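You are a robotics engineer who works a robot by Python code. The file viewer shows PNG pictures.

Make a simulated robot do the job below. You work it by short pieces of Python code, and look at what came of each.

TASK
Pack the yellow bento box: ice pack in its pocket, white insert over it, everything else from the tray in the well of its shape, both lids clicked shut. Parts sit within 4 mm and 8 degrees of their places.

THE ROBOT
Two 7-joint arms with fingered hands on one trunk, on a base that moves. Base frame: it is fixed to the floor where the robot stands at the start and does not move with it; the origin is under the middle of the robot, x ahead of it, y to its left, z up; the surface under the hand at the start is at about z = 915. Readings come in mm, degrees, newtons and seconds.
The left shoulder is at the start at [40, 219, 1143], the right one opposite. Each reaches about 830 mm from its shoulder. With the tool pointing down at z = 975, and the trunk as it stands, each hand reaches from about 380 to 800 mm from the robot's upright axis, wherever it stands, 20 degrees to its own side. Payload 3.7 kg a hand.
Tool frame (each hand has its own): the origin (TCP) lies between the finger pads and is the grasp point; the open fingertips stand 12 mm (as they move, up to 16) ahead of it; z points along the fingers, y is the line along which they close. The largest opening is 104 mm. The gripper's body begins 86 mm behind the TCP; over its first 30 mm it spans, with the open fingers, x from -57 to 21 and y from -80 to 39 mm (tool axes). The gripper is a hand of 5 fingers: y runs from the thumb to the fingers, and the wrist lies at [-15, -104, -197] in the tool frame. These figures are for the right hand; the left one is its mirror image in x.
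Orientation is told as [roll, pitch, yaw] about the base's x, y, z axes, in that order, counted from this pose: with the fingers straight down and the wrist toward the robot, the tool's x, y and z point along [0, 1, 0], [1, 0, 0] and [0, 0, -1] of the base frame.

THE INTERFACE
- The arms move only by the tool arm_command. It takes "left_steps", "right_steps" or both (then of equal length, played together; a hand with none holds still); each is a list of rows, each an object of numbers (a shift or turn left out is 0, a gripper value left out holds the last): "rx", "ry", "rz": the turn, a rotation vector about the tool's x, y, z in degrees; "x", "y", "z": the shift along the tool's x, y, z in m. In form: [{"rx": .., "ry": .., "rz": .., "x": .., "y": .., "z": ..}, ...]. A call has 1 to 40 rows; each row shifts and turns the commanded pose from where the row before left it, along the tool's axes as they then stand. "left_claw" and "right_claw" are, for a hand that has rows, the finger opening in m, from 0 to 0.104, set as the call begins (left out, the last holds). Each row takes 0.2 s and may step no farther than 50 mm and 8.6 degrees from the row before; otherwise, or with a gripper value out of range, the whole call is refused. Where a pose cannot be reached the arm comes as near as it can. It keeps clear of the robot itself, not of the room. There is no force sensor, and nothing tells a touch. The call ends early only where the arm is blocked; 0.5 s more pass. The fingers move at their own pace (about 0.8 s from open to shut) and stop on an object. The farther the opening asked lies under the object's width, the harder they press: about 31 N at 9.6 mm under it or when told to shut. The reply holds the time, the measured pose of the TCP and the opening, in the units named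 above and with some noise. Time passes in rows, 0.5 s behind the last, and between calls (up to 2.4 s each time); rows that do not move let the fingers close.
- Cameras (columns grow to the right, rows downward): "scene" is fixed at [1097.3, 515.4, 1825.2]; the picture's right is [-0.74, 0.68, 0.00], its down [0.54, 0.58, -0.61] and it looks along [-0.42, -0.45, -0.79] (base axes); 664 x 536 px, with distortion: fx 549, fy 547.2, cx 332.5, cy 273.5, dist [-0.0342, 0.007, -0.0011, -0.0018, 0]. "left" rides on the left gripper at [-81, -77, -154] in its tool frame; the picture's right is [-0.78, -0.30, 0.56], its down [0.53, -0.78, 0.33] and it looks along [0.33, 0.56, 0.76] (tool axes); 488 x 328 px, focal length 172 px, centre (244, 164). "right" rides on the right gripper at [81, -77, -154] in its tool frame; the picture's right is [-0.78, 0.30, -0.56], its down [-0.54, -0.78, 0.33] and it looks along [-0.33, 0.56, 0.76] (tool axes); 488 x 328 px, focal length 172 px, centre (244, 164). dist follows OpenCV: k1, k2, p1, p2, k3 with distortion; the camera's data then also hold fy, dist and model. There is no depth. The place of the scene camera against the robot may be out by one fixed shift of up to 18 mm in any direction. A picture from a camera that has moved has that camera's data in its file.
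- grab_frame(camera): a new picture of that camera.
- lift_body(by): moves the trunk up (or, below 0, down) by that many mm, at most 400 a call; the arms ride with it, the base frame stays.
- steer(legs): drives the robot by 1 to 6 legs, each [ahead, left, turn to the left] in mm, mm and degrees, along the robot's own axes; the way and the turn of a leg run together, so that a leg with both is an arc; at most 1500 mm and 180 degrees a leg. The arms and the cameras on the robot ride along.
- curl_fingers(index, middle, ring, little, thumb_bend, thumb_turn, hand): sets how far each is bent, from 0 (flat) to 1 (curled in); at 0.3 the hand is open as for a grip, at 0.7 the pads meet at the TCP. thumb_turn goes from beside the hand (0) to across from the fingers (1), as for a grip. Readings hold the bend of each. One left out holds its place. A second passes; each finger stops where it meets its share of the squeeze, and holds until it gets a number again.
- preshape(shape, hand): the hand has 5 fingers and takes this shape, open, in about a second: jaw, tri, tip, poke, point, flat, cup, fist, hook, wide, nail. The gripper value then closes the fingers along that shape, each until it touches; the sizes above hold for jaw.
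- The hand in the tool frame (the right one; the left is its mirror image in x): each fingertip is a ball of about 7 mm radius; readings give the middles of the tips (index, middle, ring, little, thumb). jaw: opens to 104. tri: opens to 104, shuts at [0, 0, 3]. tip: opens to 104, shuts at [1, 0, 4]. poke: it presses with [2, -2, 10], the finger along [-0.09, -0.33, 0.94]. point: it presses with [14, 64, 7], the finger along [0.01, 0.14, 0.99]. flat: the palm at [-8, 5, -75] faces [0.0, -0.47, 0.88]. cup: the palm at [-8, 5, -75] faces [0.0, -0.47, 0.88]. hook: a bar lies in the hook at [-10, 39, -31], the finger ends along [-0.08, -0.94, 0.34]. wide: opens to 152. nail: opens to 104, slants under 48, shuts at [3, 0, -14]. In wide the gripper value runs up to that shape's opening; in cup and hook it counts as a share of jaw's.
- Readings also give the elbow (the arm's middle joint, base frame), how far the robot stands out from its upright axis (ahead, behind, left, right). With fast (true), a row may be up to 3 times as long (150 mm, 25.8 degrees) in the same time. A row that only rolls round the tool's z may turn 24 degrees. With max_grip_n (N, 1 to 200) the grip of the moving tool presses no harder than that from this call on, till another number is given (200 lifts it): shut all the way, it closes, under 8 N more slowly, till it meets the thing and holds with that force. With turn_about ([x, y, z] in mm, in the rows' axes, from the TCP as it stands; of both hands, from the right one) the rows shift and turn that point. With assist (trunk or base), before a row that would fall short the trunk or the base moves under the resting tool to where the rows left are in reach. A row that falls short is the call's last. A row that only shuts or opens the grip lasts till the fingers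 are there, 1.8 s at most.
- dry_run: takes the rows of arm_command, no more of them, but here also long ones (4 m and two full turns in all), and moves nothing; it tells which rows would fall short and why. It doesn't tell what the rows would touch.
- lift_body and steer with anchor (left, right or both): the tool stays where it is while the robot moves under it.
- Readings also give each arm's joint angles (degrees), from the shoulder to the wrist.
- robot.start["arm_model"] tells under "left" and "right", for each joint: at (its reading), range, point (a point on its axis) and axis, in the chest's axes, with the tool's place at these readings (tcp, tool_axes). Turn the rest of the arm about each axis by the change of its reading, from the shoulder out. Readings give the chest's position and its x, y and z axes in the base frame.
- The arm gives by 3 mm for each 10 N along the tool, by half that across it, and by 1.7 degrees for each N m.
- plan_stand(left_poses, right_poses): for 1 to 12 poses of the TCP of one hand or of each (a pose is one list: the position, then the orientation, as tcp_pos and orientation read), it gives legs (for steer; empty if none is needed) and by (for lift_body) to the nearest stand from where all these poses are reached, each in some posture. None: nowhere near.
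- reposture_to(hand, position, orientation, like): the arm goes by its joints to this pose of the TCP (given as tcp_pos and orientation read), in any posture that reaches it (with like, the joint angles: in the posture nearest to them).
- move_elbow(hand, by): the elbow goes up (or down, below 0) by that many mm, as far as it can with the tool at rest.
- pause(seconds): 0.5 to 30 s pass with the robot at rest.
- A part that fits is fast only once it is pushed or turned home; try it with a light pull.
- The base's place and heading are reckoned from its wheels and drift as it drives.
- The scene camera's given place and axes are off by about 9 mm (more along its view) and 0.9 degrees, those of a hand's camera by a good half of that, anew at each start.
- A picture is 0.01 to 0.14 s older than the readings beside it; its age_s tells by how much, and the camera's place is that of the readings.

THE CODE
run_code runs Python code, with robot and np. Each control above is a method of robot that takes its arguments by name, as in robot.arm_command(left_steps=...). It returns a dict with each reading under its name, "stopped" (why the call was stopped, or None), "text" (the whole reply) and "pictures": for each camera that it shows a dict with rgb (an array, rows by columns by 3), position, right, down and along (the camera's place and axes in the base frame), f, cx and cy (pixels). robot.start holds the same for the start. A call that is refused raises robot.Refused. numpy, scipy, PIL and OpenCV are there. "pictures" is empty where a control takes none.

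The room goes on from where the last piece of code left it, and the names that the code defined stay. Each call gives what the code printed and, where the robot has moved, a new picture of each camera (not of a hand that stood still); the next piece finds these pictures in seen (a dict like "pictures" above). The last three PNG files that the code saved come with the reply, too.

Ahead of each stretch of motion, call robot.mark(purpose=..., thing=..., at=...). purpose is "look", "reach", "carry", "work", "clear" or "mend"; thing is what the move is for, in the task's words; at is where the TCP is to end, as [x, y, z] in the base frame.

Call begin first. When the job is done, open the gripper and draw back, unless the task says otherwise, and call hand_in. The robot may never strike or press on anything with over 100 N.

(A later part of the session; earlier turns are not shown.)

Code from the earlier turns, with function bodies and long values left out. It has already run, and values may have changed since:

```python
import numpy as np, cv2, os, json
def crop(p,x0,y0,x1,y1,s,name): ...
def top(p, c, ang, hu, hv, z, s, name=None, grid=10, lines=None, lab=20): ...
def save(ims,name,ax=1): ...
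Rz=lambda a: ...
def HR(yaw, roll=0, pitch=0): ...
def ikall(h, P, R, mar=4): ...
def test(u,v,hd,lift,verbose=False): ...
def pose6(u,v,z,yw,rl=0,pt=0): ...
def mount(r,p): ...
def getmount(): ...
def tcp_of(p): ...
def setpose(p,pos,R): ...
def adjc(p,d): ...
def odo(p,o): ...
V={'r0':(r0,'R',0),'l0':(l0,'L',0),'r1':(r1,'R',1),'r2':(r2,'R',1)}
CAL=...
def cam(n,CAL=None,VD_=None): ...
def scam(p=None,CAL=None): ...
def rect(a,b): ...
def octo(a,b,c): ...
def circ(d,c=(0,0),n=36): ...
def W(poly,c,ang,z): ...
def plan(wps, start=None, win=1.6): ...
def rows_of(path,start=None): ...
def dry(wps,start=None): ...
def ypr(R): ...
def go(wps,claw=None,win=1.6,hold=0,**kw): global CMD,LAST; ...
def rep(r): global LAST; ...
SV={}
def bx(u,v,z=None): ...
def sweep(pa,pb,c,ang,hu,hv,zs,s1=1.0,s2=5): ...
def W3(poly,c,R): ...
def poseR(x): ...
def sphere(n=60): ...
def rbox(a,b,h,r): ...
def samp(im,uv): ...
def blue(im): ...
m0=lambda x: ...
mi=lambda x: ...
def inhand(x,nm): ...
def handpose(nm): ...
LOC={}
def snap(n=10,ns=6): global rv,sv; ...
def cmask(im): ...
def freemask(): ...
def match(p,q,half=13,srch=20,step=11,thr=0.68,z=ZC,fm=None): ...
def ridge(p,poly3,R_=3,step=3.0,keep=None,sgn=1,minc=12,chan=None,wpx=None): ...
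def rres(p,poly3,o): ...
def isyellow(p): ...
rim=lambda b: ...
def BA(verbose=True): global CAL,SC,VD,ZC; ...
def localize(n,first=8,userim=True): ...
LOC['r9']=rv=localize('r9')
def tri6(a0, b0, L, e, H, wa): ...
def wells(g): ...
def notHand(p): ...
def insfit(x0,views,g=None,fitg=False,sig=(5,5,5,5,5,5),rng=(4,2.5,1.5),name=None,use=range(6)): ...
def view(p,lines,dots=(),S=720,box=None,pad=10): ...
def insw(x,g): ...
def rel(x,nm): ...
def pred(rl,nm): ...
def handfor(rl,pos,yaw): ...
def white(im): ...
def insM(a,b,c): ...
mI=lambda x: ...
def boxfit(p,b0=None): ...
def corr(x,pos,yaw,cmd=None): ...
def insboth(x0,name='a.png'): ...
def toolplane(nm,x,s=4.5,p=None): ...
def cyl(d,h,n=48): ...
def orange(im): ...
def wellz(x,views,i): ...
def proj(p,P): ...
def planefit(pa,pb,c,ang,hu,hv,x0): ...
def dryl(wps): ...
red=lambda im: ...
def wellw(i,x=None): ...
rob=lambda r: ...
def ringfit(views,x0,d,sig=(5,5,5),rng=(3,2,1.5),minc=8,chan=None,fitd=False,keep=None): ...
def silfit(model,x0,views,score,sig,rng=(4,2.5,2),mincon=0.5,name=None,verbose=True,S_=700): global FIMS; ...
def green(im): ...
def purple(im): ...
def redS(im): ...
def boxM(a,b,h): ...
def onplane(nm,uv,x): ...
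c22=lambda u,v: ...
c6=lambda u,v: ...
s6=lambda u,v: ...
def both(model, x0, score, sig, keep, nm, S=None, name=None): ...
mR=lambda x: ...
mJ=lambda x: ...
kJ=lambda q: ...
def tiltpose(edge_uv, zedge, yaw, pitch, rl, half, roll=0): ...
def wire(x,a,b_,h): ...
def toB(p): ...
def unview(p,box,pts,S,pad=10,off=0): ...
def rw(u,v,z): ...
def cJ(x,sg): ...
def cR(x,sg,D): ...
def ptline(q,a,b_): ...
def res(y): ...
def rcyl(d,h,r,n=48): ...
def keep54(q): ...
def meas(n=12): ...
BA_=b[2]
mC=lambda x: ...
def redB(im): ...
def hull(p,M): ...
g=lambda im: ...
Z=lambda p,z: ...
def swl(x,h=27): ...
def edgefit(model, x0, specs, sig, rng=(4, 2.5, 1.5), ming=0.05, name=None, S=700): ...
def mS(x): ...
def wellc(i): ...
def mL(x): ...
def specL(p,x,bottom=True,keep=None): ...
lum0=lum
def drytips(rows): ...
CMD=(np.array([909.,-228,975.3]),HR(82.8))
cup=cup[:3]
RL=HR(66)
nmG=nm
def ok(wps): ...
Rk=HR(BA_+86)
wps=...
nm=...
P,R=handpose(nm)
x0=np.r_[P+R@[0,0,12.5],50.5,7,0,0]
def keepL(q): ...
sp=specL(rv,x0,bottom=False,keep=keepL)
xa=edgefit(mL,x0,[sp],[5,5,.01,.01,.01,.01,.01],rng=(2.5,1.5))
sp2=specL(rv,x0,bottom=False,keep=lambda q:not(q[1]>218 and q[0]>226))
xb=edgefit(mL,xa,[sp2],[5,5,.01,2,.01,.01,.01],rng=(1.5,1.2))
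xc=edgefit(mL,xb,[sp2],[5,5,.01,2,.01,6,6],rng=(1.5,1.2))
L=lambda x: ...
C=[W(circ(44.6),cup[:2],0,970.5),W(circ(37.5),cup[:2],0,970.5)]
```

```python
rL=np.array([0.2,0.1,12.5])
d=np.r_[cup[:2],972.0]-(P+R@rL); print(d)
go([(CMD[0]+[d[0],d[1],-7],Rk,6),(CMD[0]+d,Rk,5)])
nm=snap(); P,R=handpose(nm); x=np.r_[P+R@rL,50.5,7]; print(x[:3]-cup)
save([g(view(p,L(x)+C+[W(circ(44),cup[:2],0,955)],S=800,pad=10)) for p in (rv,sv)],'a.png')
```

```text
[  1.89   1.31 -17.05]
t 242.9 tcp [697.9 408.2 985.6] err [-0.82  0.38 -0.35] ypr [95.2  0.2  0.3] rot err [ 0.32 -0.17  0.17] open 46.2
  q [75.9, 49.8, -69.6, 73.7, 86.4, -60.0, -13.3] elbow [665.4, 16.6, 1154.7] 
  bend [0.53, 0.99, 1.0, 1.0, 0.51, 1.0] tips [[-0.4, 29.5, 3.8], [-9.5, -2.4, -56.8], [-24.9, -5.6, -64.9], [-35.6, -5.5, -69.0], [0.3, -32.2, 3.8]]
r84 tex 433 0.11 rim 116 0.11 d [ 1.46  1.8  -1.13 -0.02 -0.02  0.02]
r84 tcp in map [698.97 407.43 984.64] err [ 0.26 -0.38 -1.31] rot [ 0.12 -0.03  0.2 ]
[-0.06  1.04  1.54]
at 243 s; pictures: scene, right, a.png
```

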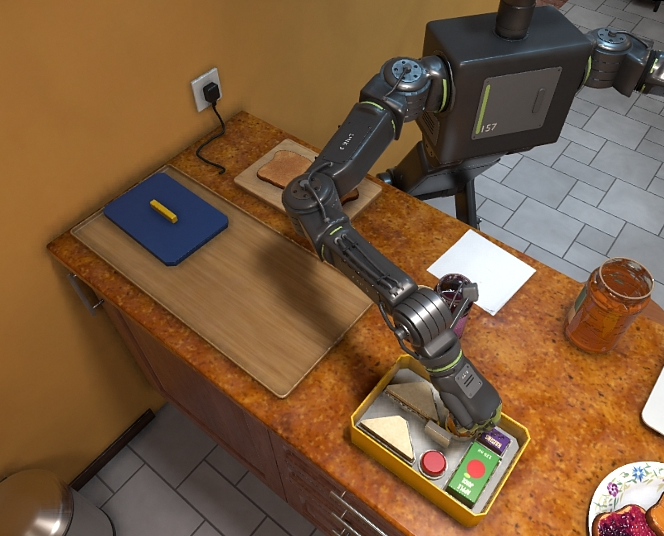

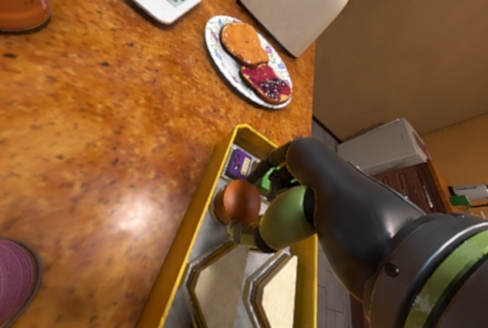

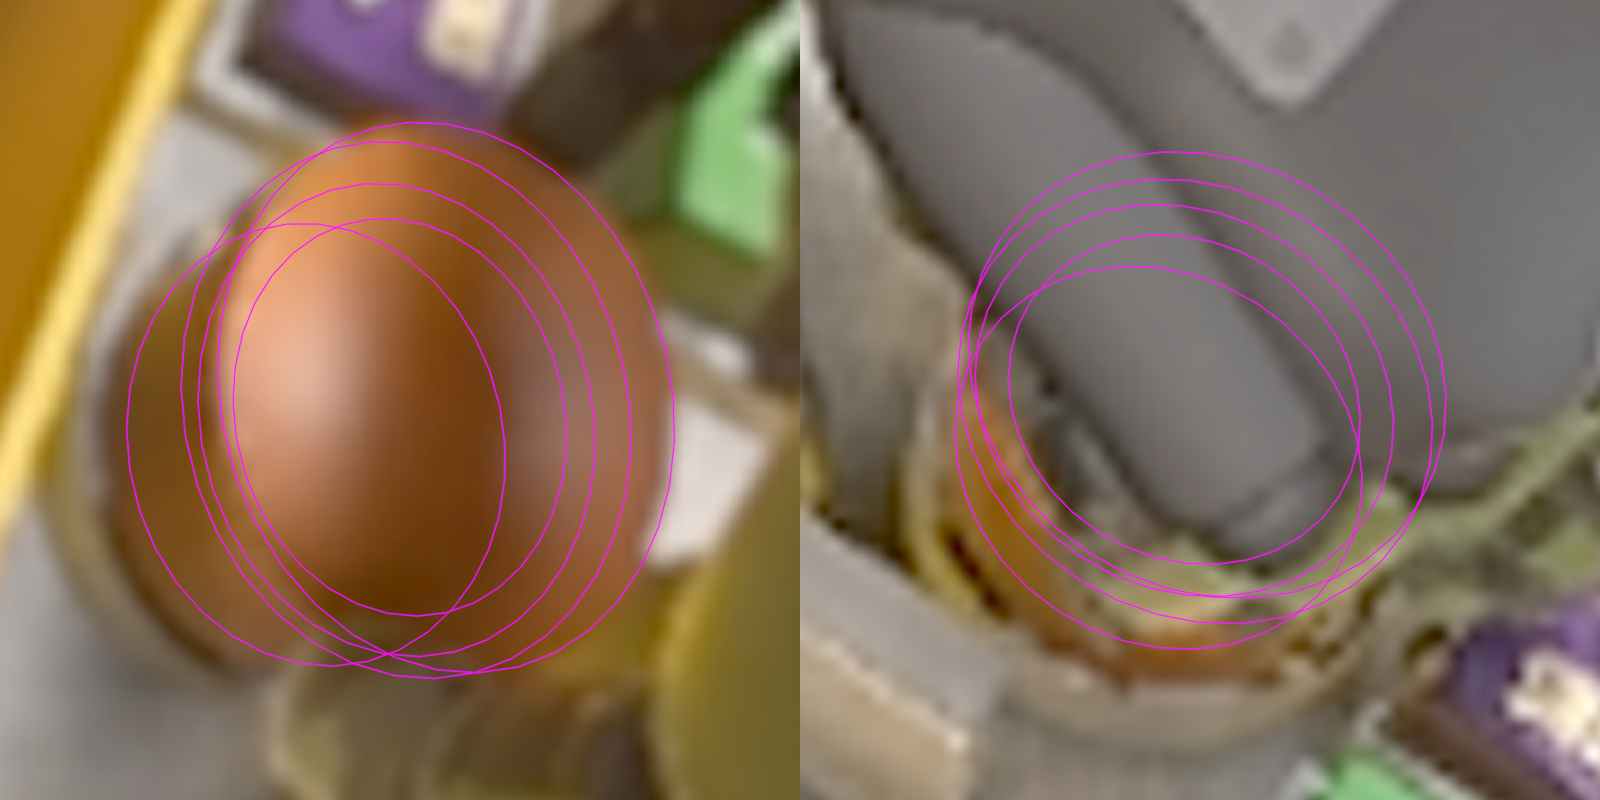

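```python
nmA=nm
go([(CMD[0]+[0,-0.8,-2],Rk,2),(CMD[0]+[0,-0.8,-7],Rk,2.5)],win=1.0)
nm=snap(); P,R=handpose(nm); x=np.r_[P+R@rL,50.5,7]; print(x[:3]-cup)
save([g(cv2.resize(V[n_][0]['rgb'][165:245,200:280],None,fx=9,fy=9,interpolation=cv2.INTER_CUBIC)) for n_ in [nmA,nm]],'b.png')
```

```text
t 244.0 tcp [696.6 408.  979.2] err [-2.12  0.98  0.25] ypr [95.1  0.2  0.3] rot err [ 0.32 -0.17  0.07] open 44.5
  q [75.3, 49.9, -69.5, 73.5, 86.3, -59.4, -13.5] elbow [667.4, 15.9, 1154.4] 
  bend [0.54, 0.99, 1.0, 1.0, 0.51, 1.0] tips [[-0.3, 28.9, 3.9], [-9.5, -2.4, -56.8], [-24.9, -5.6, -64.9], [-35.6, -5.5, -69.0], [-0.2, -30.6, 2.8]]
r85 tex 425 0.12 rim 112 0.13 d [ 0.78  1.48 -0.64 -0.01 -0.07  0.05]
r85 tcp in map [699.19 407.02 980.4 ] err [0.48 0.   1.45] rot [ 0.23 -0.07  0.13]
[ 0.17  0.65 -2.69]
at 244 s; pictures: scene, right, b.png
```

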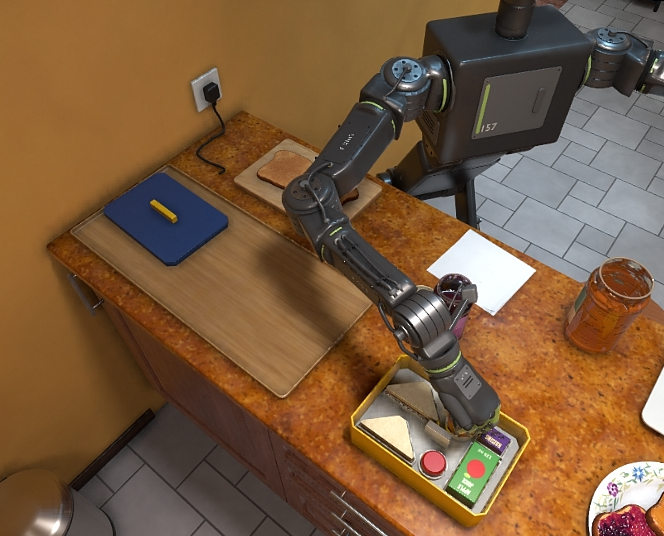

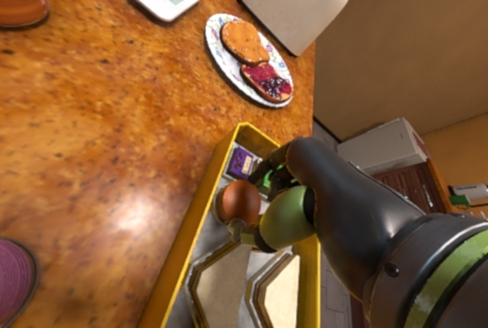

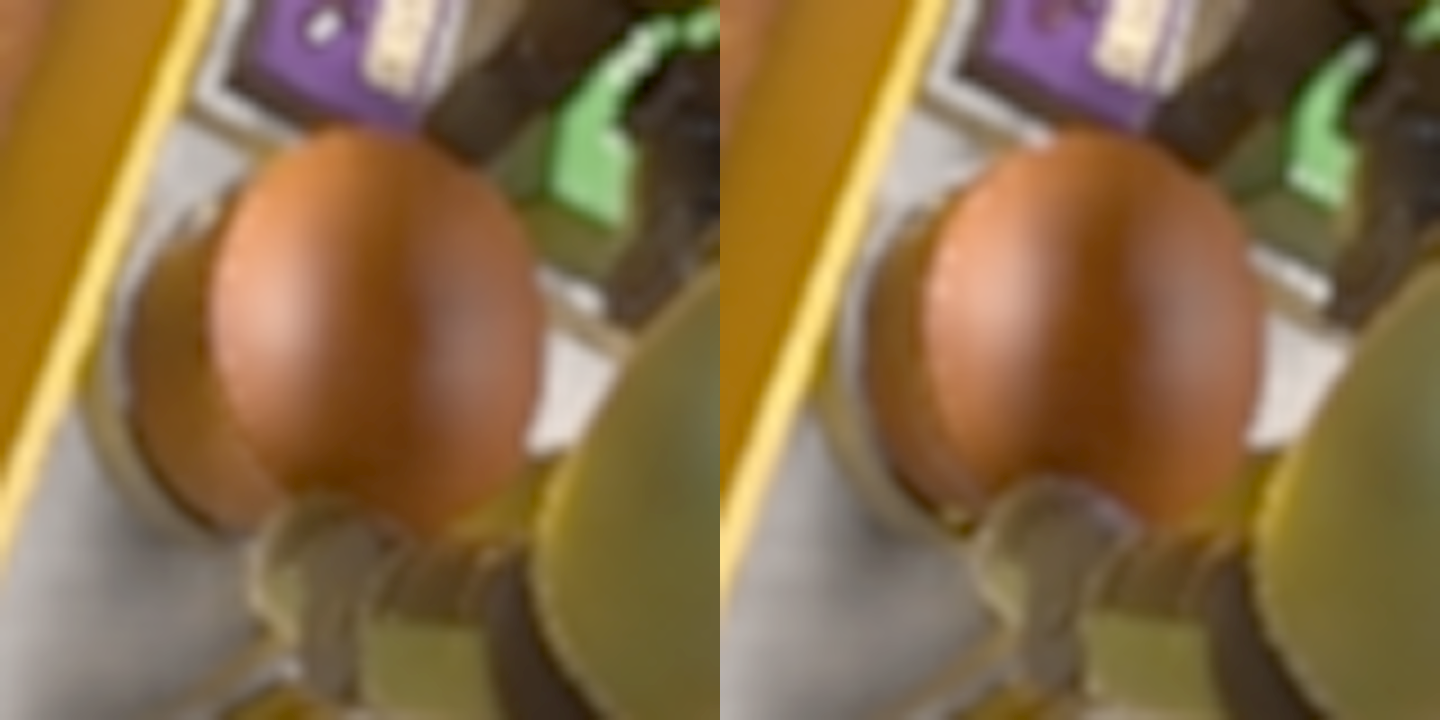

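```python
robot.mark(purpose='work',thing='cup lid',at=[float(v) for v in Z(cup,984)])
Pk=CMD[0].copy()
go([(Pk+[0,0,1],Rk,1),(Pk+[0,0,15],Rk,7)],claw=57,win=1.0)
nm=snap(); nmB=nm
def lidfit(p,x0,name=None):
    sp=specL(p,x0,bottom=False,keep=(lambda q:not(q[1]>216 and q[0]>222)) if p['f']<300 else None)
    return edgefit(mL,x0,[sp],[5,5,.01,2,.01,.01,.01],rng=(2,1.5,1.2),name=name)
x=lidfit(rv,np.r_[cup[:2],967.5,50.5,7,0,0],'a.png'); print(x[:2]-cup[:2])
```

```text
t 246.0 tcp [697.6 406.8 993.6] err [-1.12 -0.22 -0.35] ypr [95.1  0.2  0.2] rot err [ 0.22 -0.18  0.07] open 56.5
  q [78.0, 50.3, -71.4, 73.9, 87.6, -60.1, -13.0] elbow [668.0, 12.7, 1161.5] 
  bend [0.48, 0.93, 0.95, 0.96, 0.49, 1.0] tips [[0.6, 36.2, 4.2], [-9.5, -4.6, -47.3], [-25.3, -6.5, -56.0], [-35.2, -8.1, -61.7], [-0.1, -35.6, 2.7]]
r86 tex 440 0.12 rim 115 0.12 d [ 0.22  0.04  0.34  0.1  -0.11  0.07]
r86 tcp in map [699.46 406.19 992.04] err [ 0.74 -0.82 -1.91] rot [ 0.13 -0.03  0.14]
fit [698.35 407.13 967.5   50.33   7.     0.     0.  ] [60] 0.32
[-0.48  0.63]
at 246 s; pictures: scene, right, a.png
```

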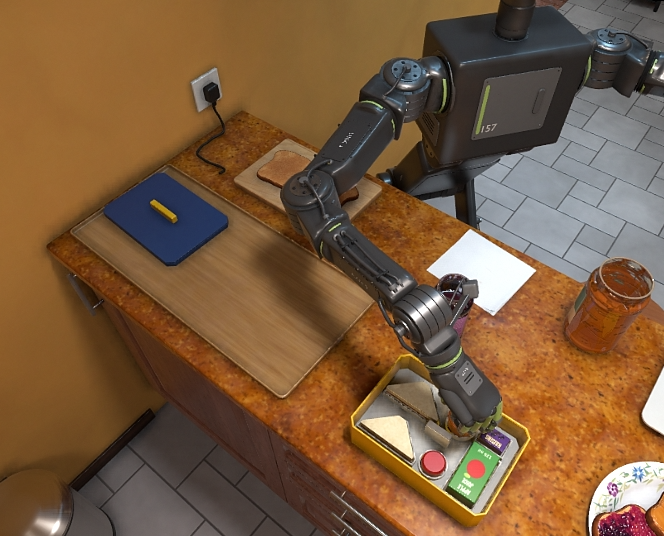

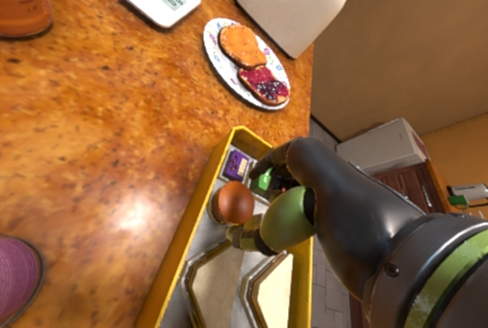

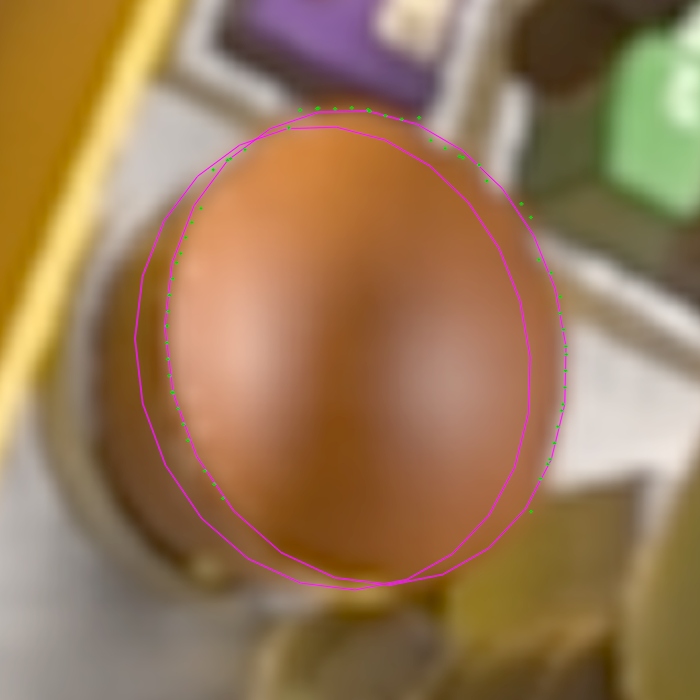

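```python
Pk=Pk+[-0.6,0.6,0]
go([(Z(Pk,993),Rk,0.5),(Z(Pk,988),Rk,4),(Z(Pk,979),Rk,2.5)],claw=0,win=1.0,hold=1,max_grip_n=15)
nm=snap(); nmP=nm; P,R=handpose(nm); tp=P+np.array(LAST['right_fingertips'])[[0,4]]@R.T; print(tp)
save([g(cv2.resize(V[n_][0]['rgb'][165:245,200:280],None,fx=9,fy=9,interpolation=cv2.INTER_CUBIC)) for n_ in [nmB,nm]],'b.png')
```

```text
t 250.7 tcp [697.  408.4 986.3] err [-1.12  0.78  7.3 ] ypr [95.2  0.2  0.5] rot err [ 0.52 -0.15  0.17] open 0.0
  q [77.0, 49.7, -71.2, 73.0, 87.4, -59.3, -13.6] elbow [669.9, 19.7, 1154.3] 
  bend [0.7, 1.0, 1.0, 1.0, 0.7, 1.0] tips [[2.9, 1.8, 4.5], [-8.8, -2.7, -56.9], [-25.4, -5.2, -64.4], [-37.5, -5.9, -68.9], [-2.3, -5.7, 2.5]]
r87 tex 433 0.11 rim 123 0.12 d [ 0.81  1.07  0.16  0.05 -0.08  0.06]
r87 tcp in map [697.45 408.65 986.48] err [-0.66  1.03  7.48] rot [ 0.42 -0.03  0.14]
[[694.41 410.21 981.99]
 [700.26 403.2  983.94]]
at 252 s; pictures: scene, right, b.png
```

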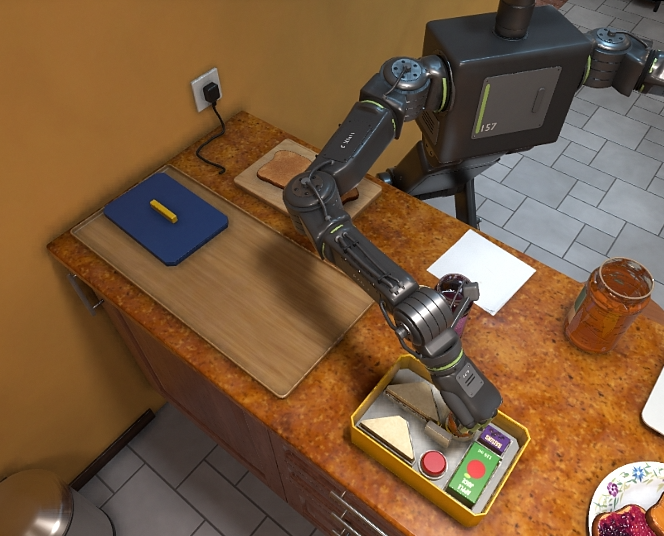

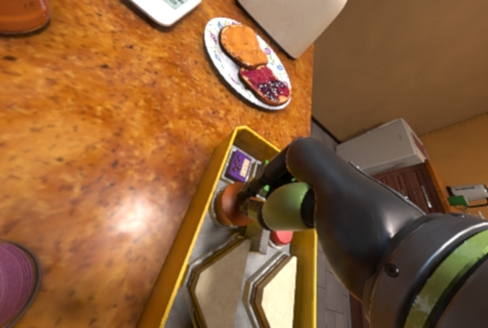

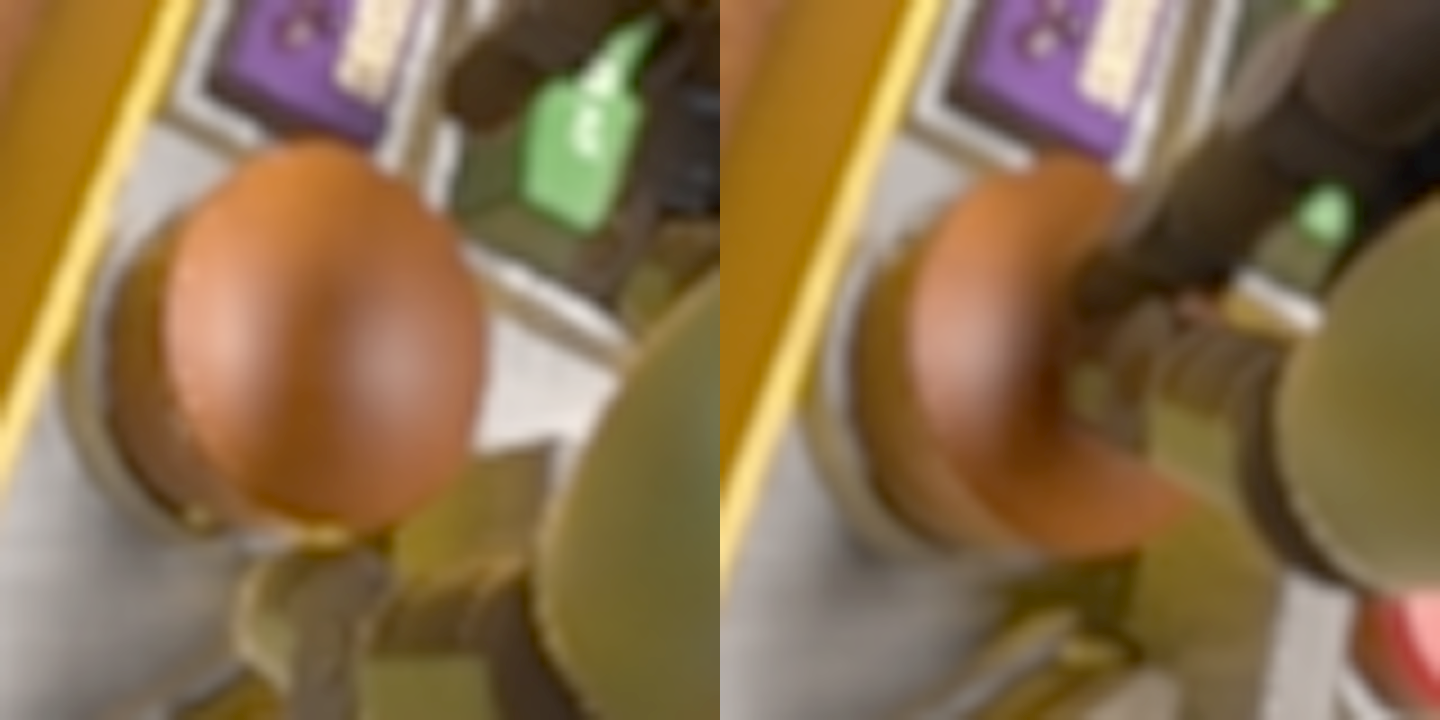

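```python
def lidfit2(p,x0,keep,name=None):
    return edgefit(mL,x0,[specL(p,x0,bottom=False,keep=keep)],[5,5,.01,.01,.01,.01,.01],rng=(2,1.5,1.2),name=name)
x0=np.r_[cup[:2],967.5,50.3,7,0,0]
def kp(p):
    c=proj(p,np.r_[cup[:2],974.5][None])[0]
    return lambda q:(q[0]<c[0]-3) or (q[1]<c[1]-16 and q[0]<c[0]+3) or (q[1]>c[1]+16 and q[0]<c[0]+8)
for n_ in (nmB,nmP):
    x=lidfit2(LOC[n_],x0,kp(LOC[n_])); print(n_,x[:2]-cup[:2])
ims=[top(LOC[n_],cup,BA_,45,45,974.5,8,grid=10,lab=10,lines=[circ(50.3)]) for n_ in (nmB,nmP)]
save([g(i) for i in ims],'a.png')
```

```text
fit [698.33 407.11 967.5   50.3    7.     0.     0.  ] [52] 0.42
r86 [-0.5  0.6]
fit [698.7  407.11 967.5   50.3    7.    -0.    -0.  ] [45] 0.34
r87 [-0.13  0.61]
at 252 s; pictures: a.png
```

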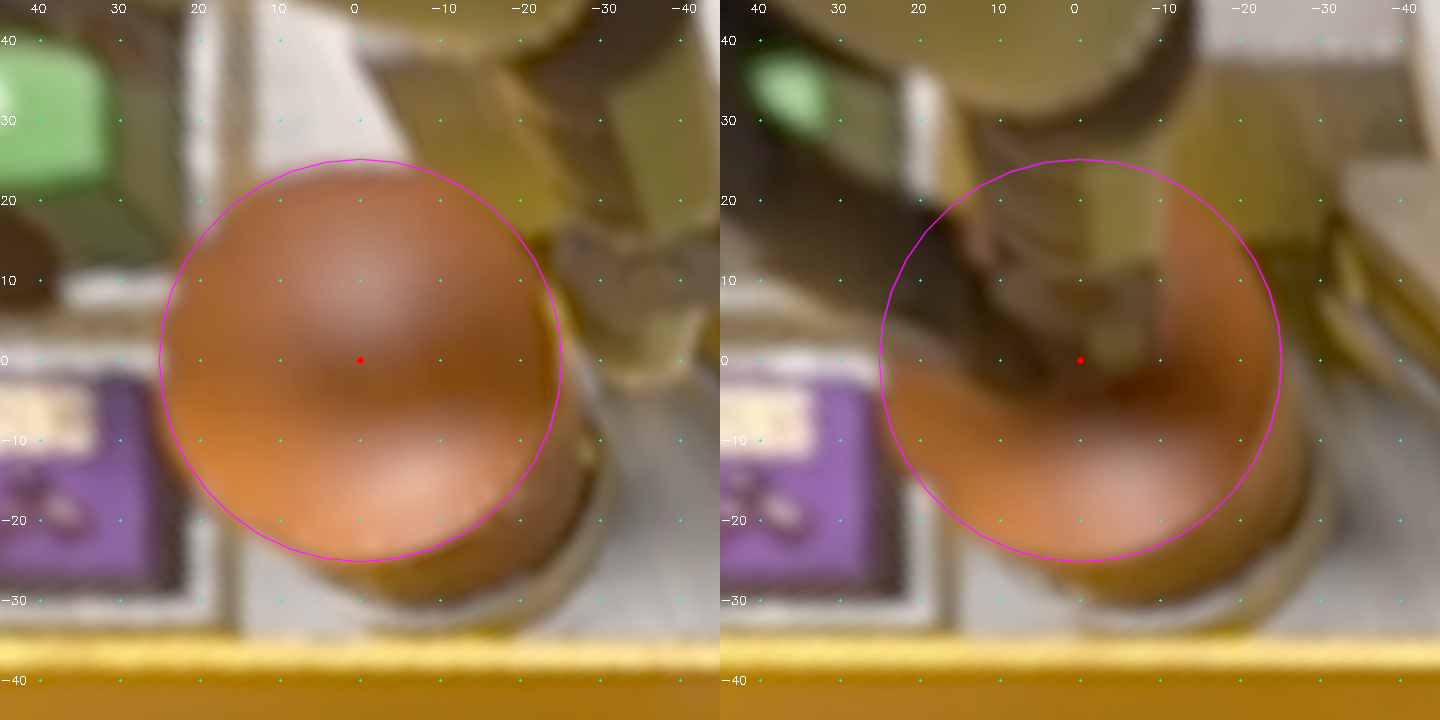

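```python
go([(Z(Pk,991),Rk,6)],win=1.0)
go([(Z(Pk,991.2),Rk,0.1),(Z(Pk,978.5),Rk,7)],claw=58,win=1.0)
go([],claw=0,hold=1,max_grip_n=6)
nm=snap(6,3); nmC=nm
go([(Z(Pk,993),Rk,5)],win=1.0)
nm=snap()
save([g(cv2.resize(V[n_][0]['rgb'][165:245,195:275],None,fx=9,fy=9,interpolation=cv2.INTER_CUBIC)) for n_ in [nmC,nm]],'b.png')
save([g(cv2.resize(SV[n_]['rgb'][400:450,435:485],None,fx=14,fy=14,interpolation=cv2.INTER_CUBIC)) for n_ in [nmC,nm]],'a.png')
```

```text
t 253.5 tcp [697.3 408.  989.8] err [-0.82  0.38 -1.2 ] ypr [95.3  0.2  0.2] rot err [ 0.22 -0.18  0.27] open 0.0
  q [77.4, 50.0, -71.0, 73.7, 87.2, -60.0, -13.1] elbow [667.7, 16.1, 1156.7] 
  bend [0.7, 0.98, 1.0, 1.0, 0.7, 1.0] tips [[1.6, 2.2, 3.3], [-9.1, -4.1, -54.4], [-24.3, -5.4, -61.7], [-35.5, -7.0, -67.4], [-4.6, -5.2, 3.0]]
t 255.8 tcp [697.3 408.8 978.1] err [-0.82  1.18 -0.4 ] ypr [95.3  0.2  0.2] rot err [ 0.22 -0.18  0.27] open 57.7
  q [76.1, 49.9, -71.1, 73.5, 86.9, -58.7, -13.4] elbow [667.1, 16.4, 1152.3] 
  bend [0.48, 0.93, 0.95, 0.96, 0.47, 1.0] tips [[0.6, 35.6, 4.7], [-9.5, -4.0, -46.9], [-25.0, -6.8, -54.9], [-36.1, -8.2, -62.7], [0.7, -37.6, 3.1]]
t 257.1 tcp [697.3 408.6 978. ] err [-0.82  0.98 -0.5 ] ypr [95.3  0.2  0.2] rot err [ 0.22 -0.18  0.27] open 44.7
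  q [76.1, 49.9, -71.1, 73.6, 86.9, -58.7, -13.4] elbow [667.1, 16.4, 1152.3] 
  bend [0.53, 0.96, 0.98, 0.99, 0.52, 1.0] tips [[-0.2, 27.7, 3.9], [-8.6, -2.9, -52.2], [-25.3, -7.2, -58.5], [-35.8, -7.8, -65.9], [0.0, -32.6, 2.9]]
r88 tex 410 0.11 rim 112 0.14 d [ 1.49  1.98  0.41  0.   -0.08  0.11]
r88 tcp in map [698.44 407.98 977.37] err [ 0.32  0.36 -1.13] rot [ 0.13 -0.06  0.16]
t 258.3 tcp [695.9 409.1 992.4] err [-2.22  1.48 -0.6 ] ypr [95.3  0.2  0.2] rot err [ 0.22 -0.18  0.27] open 45.0
  q [77.4, 49.9, -70.5, 73.7, 87.1, -60.5, -13.0] elbow [667.4, 15.3, 1160.9] 
  bend [0.53, 1.0, 1.0, 1.0, 0.52, 1.0] tips [[-0.2, 27.7, 3.9], [-9.3, -2.5, -58.7], [-25.3, -5.4, -65.6], [-36.6, -4.7, -70.1], [0.0, -32.6, 2.9]]
r89 tex 439 0.11 rim 118 0.11 d [ 1.16  1.3   0.24  0.13 -0.14  0.11]
r89 tcp in map [698.57 408.09 991.99] err [ 0.45  0.48 -1.01] rot [ 0.18 -0.03  0.15]
at 258 s; pictures: scene, right, b.png, a.png
```

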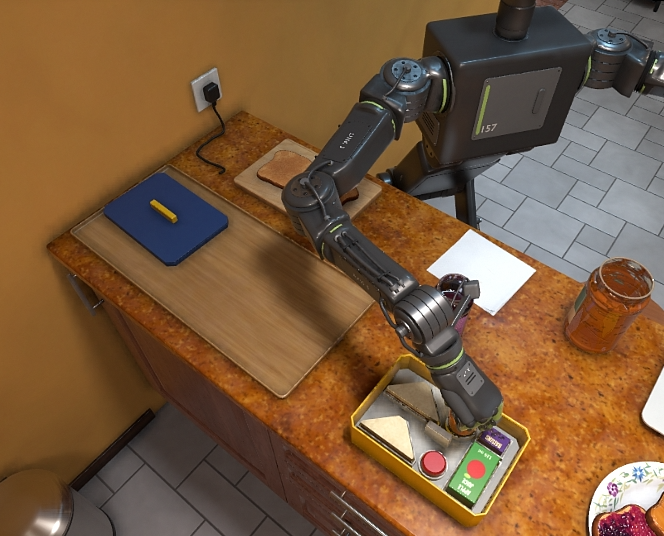

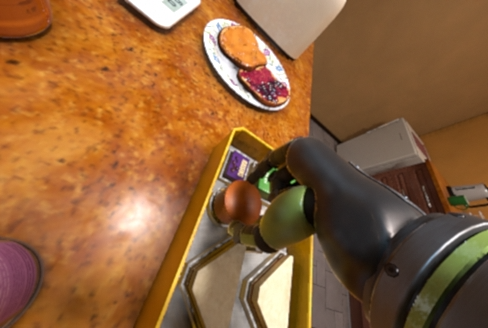

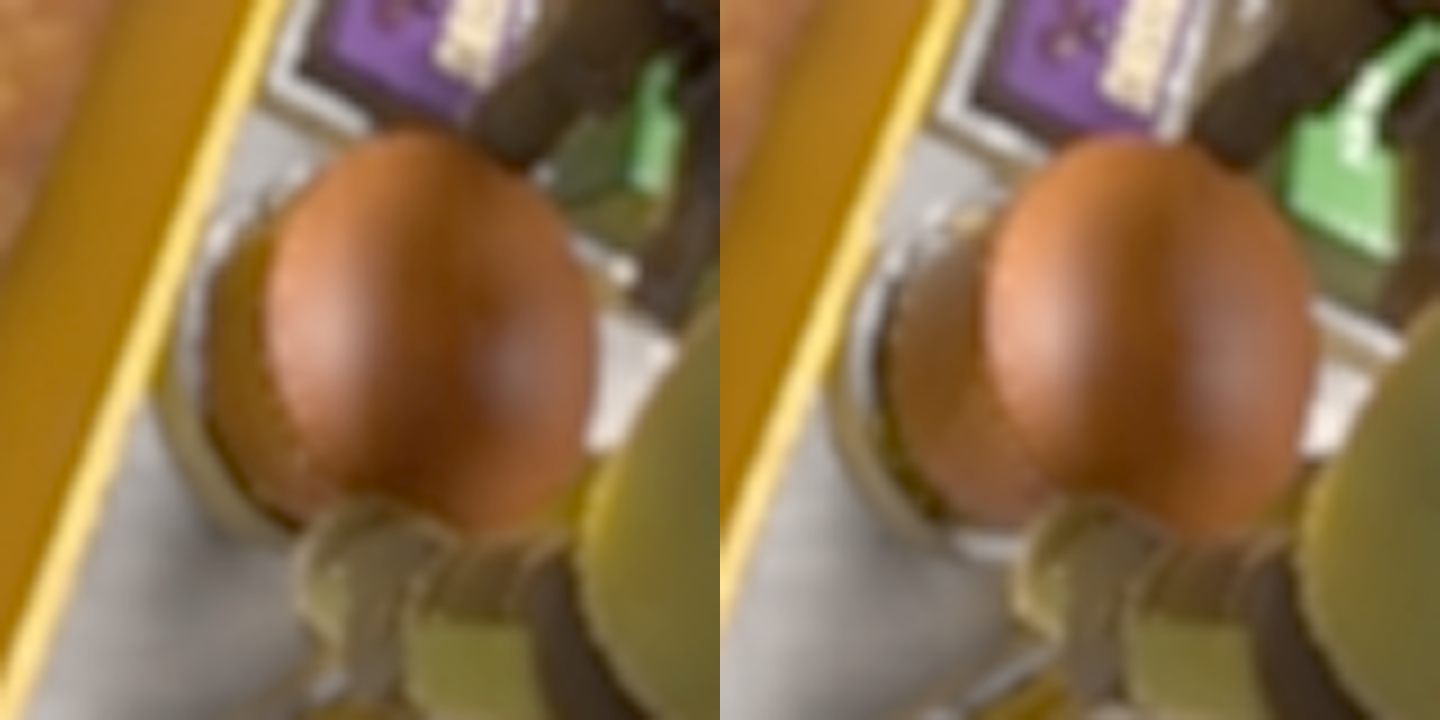

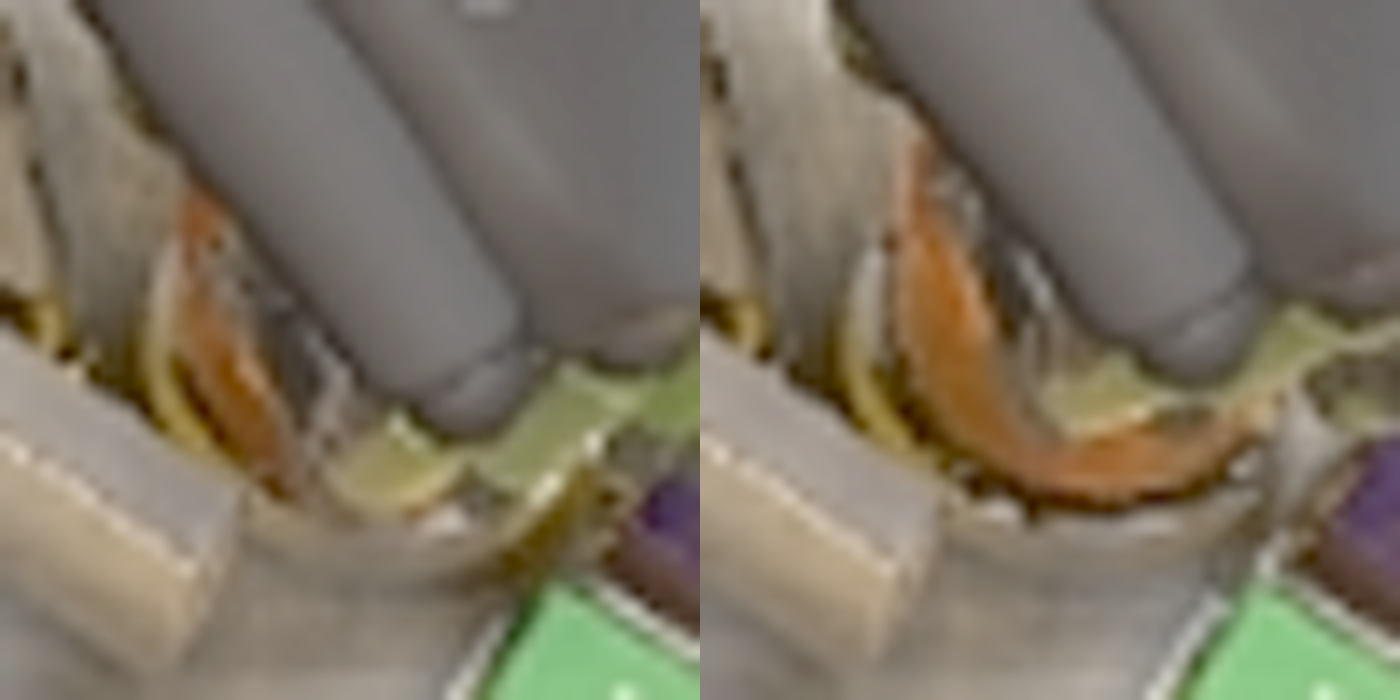

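```python
P,R=handpose(nm); cl=P+R@[0,-0.3,0]
Ls=[W(circ(43.5),cl[:2],0,952.9),W(circ(44.6),cup[:2],0,970.5)]
save([g(view(p,Ls,S=700,pad=10)) for p in (rv,sv)],'a.png')
save([g(view(p,[],S=700,pad=10,box=np.concatenate(Ls))) for p in (rv,LOC['r83'])],'b.png')
x,ims=ringfit([LOC['r64'],LOC['r50'],LOC['r71'],SV['r78'],rv],bx(-43.5,22.5,949),52,fitd=True); print(toB(x[:3]),toB(cl)); save([cv2.resize(i,(380,380)) for i in ims],'c.png')
```

```text
ring [698.84 407.86 952.81  50.5 ] [33, 10, 14, 29, 16] 0.59
[-42.8   21.91] [-43.05  21.89]
at 258 s; pictures: a.png, b.png, c.png
```

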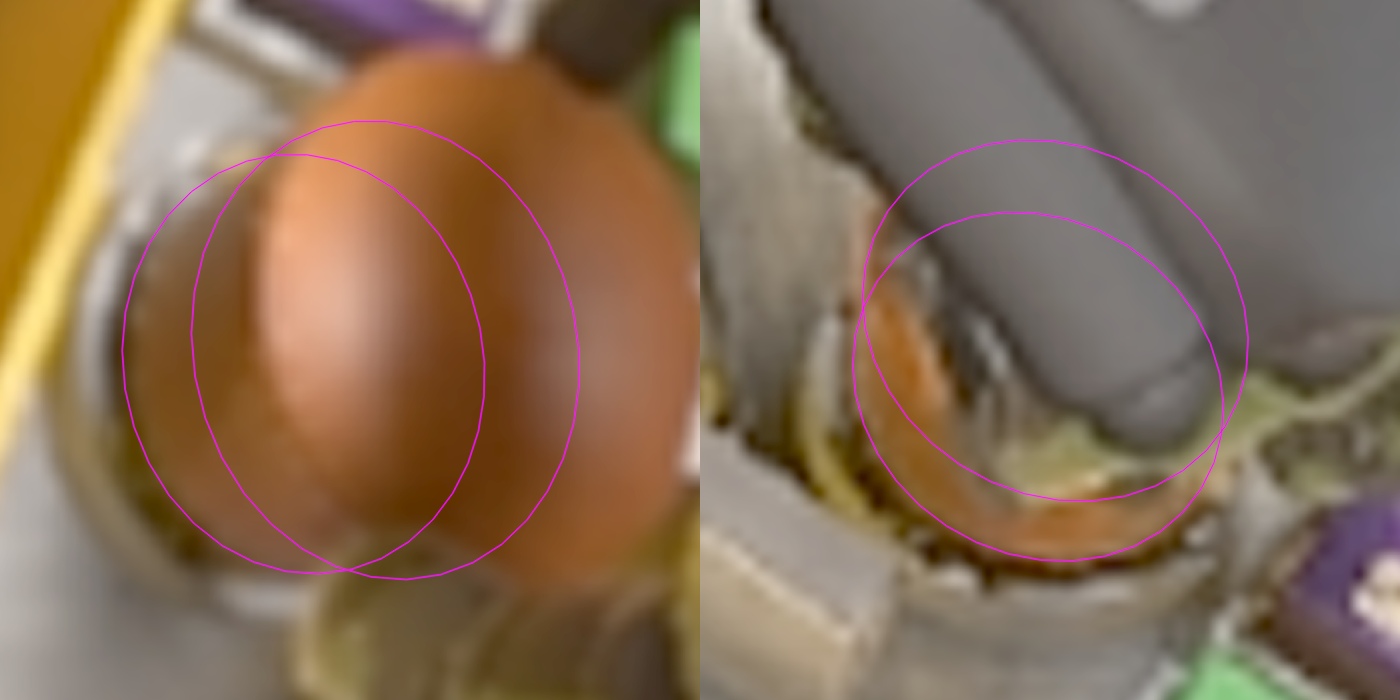

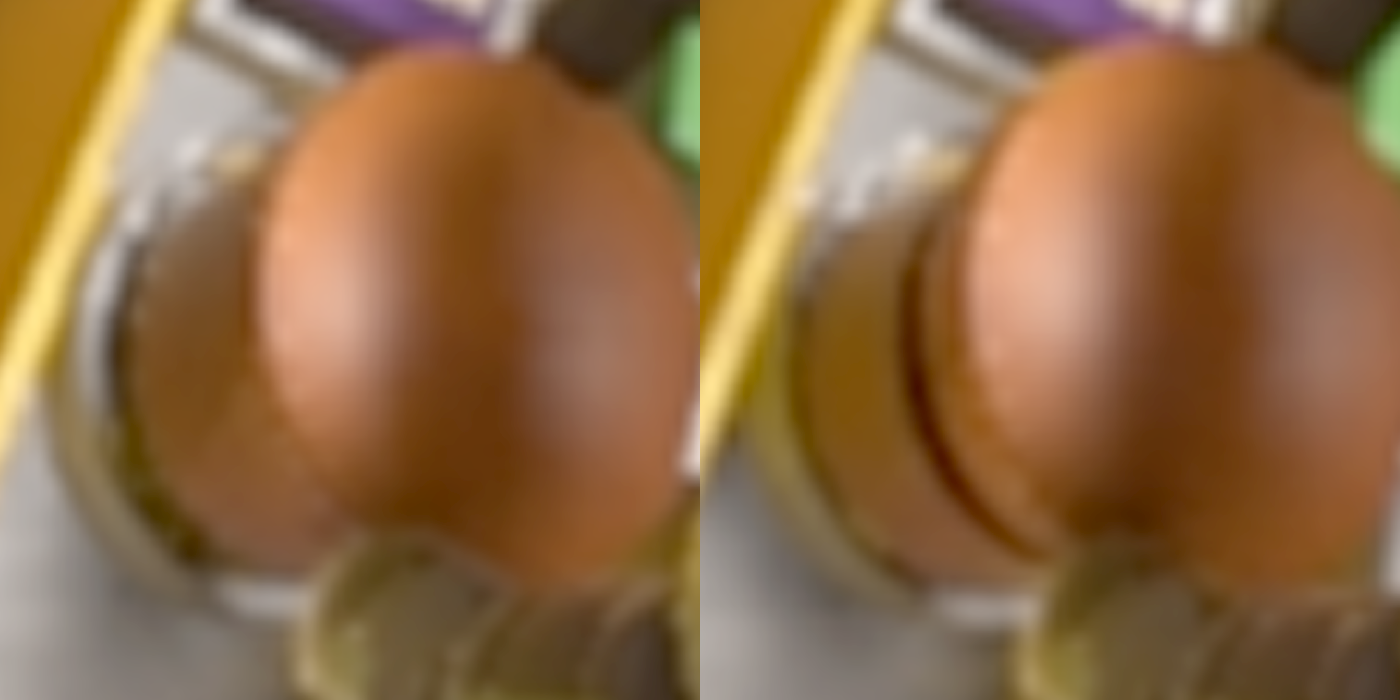

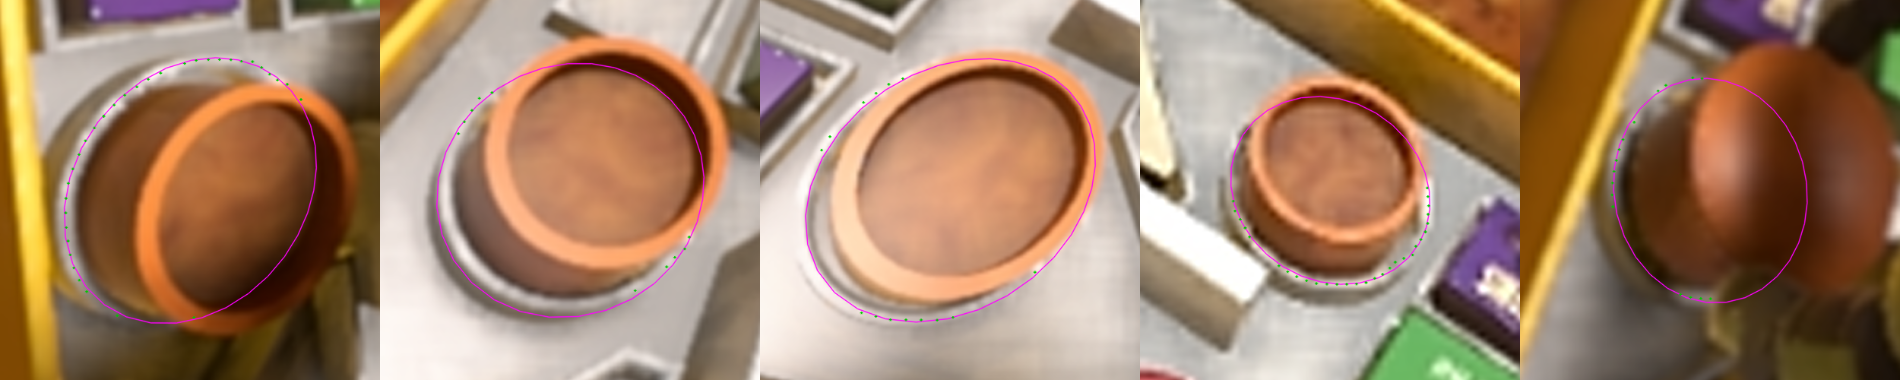

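```python
robot.mark(purpose='carry',thing='sauce cup',at=[float(v) for v in Z(Pk,977.3)])
go([(Z(Pk,978.2),Rk,5)],win=1.0)
robot.mark(purpose='clear',thing='sauce cup',at=[float(v) for v in Z(Pk,1025)])
go([],claw=57,hold=1)
nm=snap()
cBL=np.array([787,-371,918.5])
ims=[top(p,cBL,5.5,100,140,932,3.2,grid=20,lab=20) for p in (sv,LOC['r82'])]
save([g(i) for i in ims],'a.png')
crop(sv,95,160,240,275,9,'b.png')
print(CAL['box'])
```

```text
t 259.5 tcp [696.2 409.  977.8] err [-1.92  1.38 -0.4 ] ypr [95.3  0.2  0.2] rot err [ 0.22 -0.18  0.27] open 44.4
  q [75.7, 49.9, -70.5, 73.6, 86.6, -58.8, -13.4] elbow [667.0, 15.2, 1153.1] 
  bend [0.53, 1.0, 1.0, 1.0, 0.53, 1.0] tips [[-0.2, 27.7, 3.9], [-9.3, -2.5, -58.7], [-26.4, -3.1, -65.8], [-36.6, -4.9, -70.5], [0.0, -32.6, 2.9]]
t 260.8 tcp [697.9 408.5 975.4] err [-0.22  0.88 -2.8 ] ypr [95.3  0.2  0.2] rot err [ 0.22 -0.18  0.27] open 57.9
  q [75.7, 49.8, -70.6, 73.4, 86.6, -58.8, -13.5] elbow [667.0, 15.2, 1153.1] 
  bend [0.48, 0.93, 0.96, 0.98, 0.48, 1.0] tips [[-0.4, 35.6, 4.5], [-8.3, -3.7, -47.9], [-24.8, -5.6, -56.2], [-37.3, -7.3, -64.3], [-0.3, -37.0, 2.6]]
r90 tex 410 0.11 rim 110 0.17 d [ 0.73  0.74  1.63  0.07 -0.03  0.11]
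r90 tcp in map [698.63 408.13 976.  ] err [ 0.51  0.52 -2.2 ] rot [ 0.13 -0.04  0.15]
[744.55 392.93   9.03 981.95 163.97 242.26  10.8 ]
at 261 s; pictures: scene, right, a.png, b.png
```

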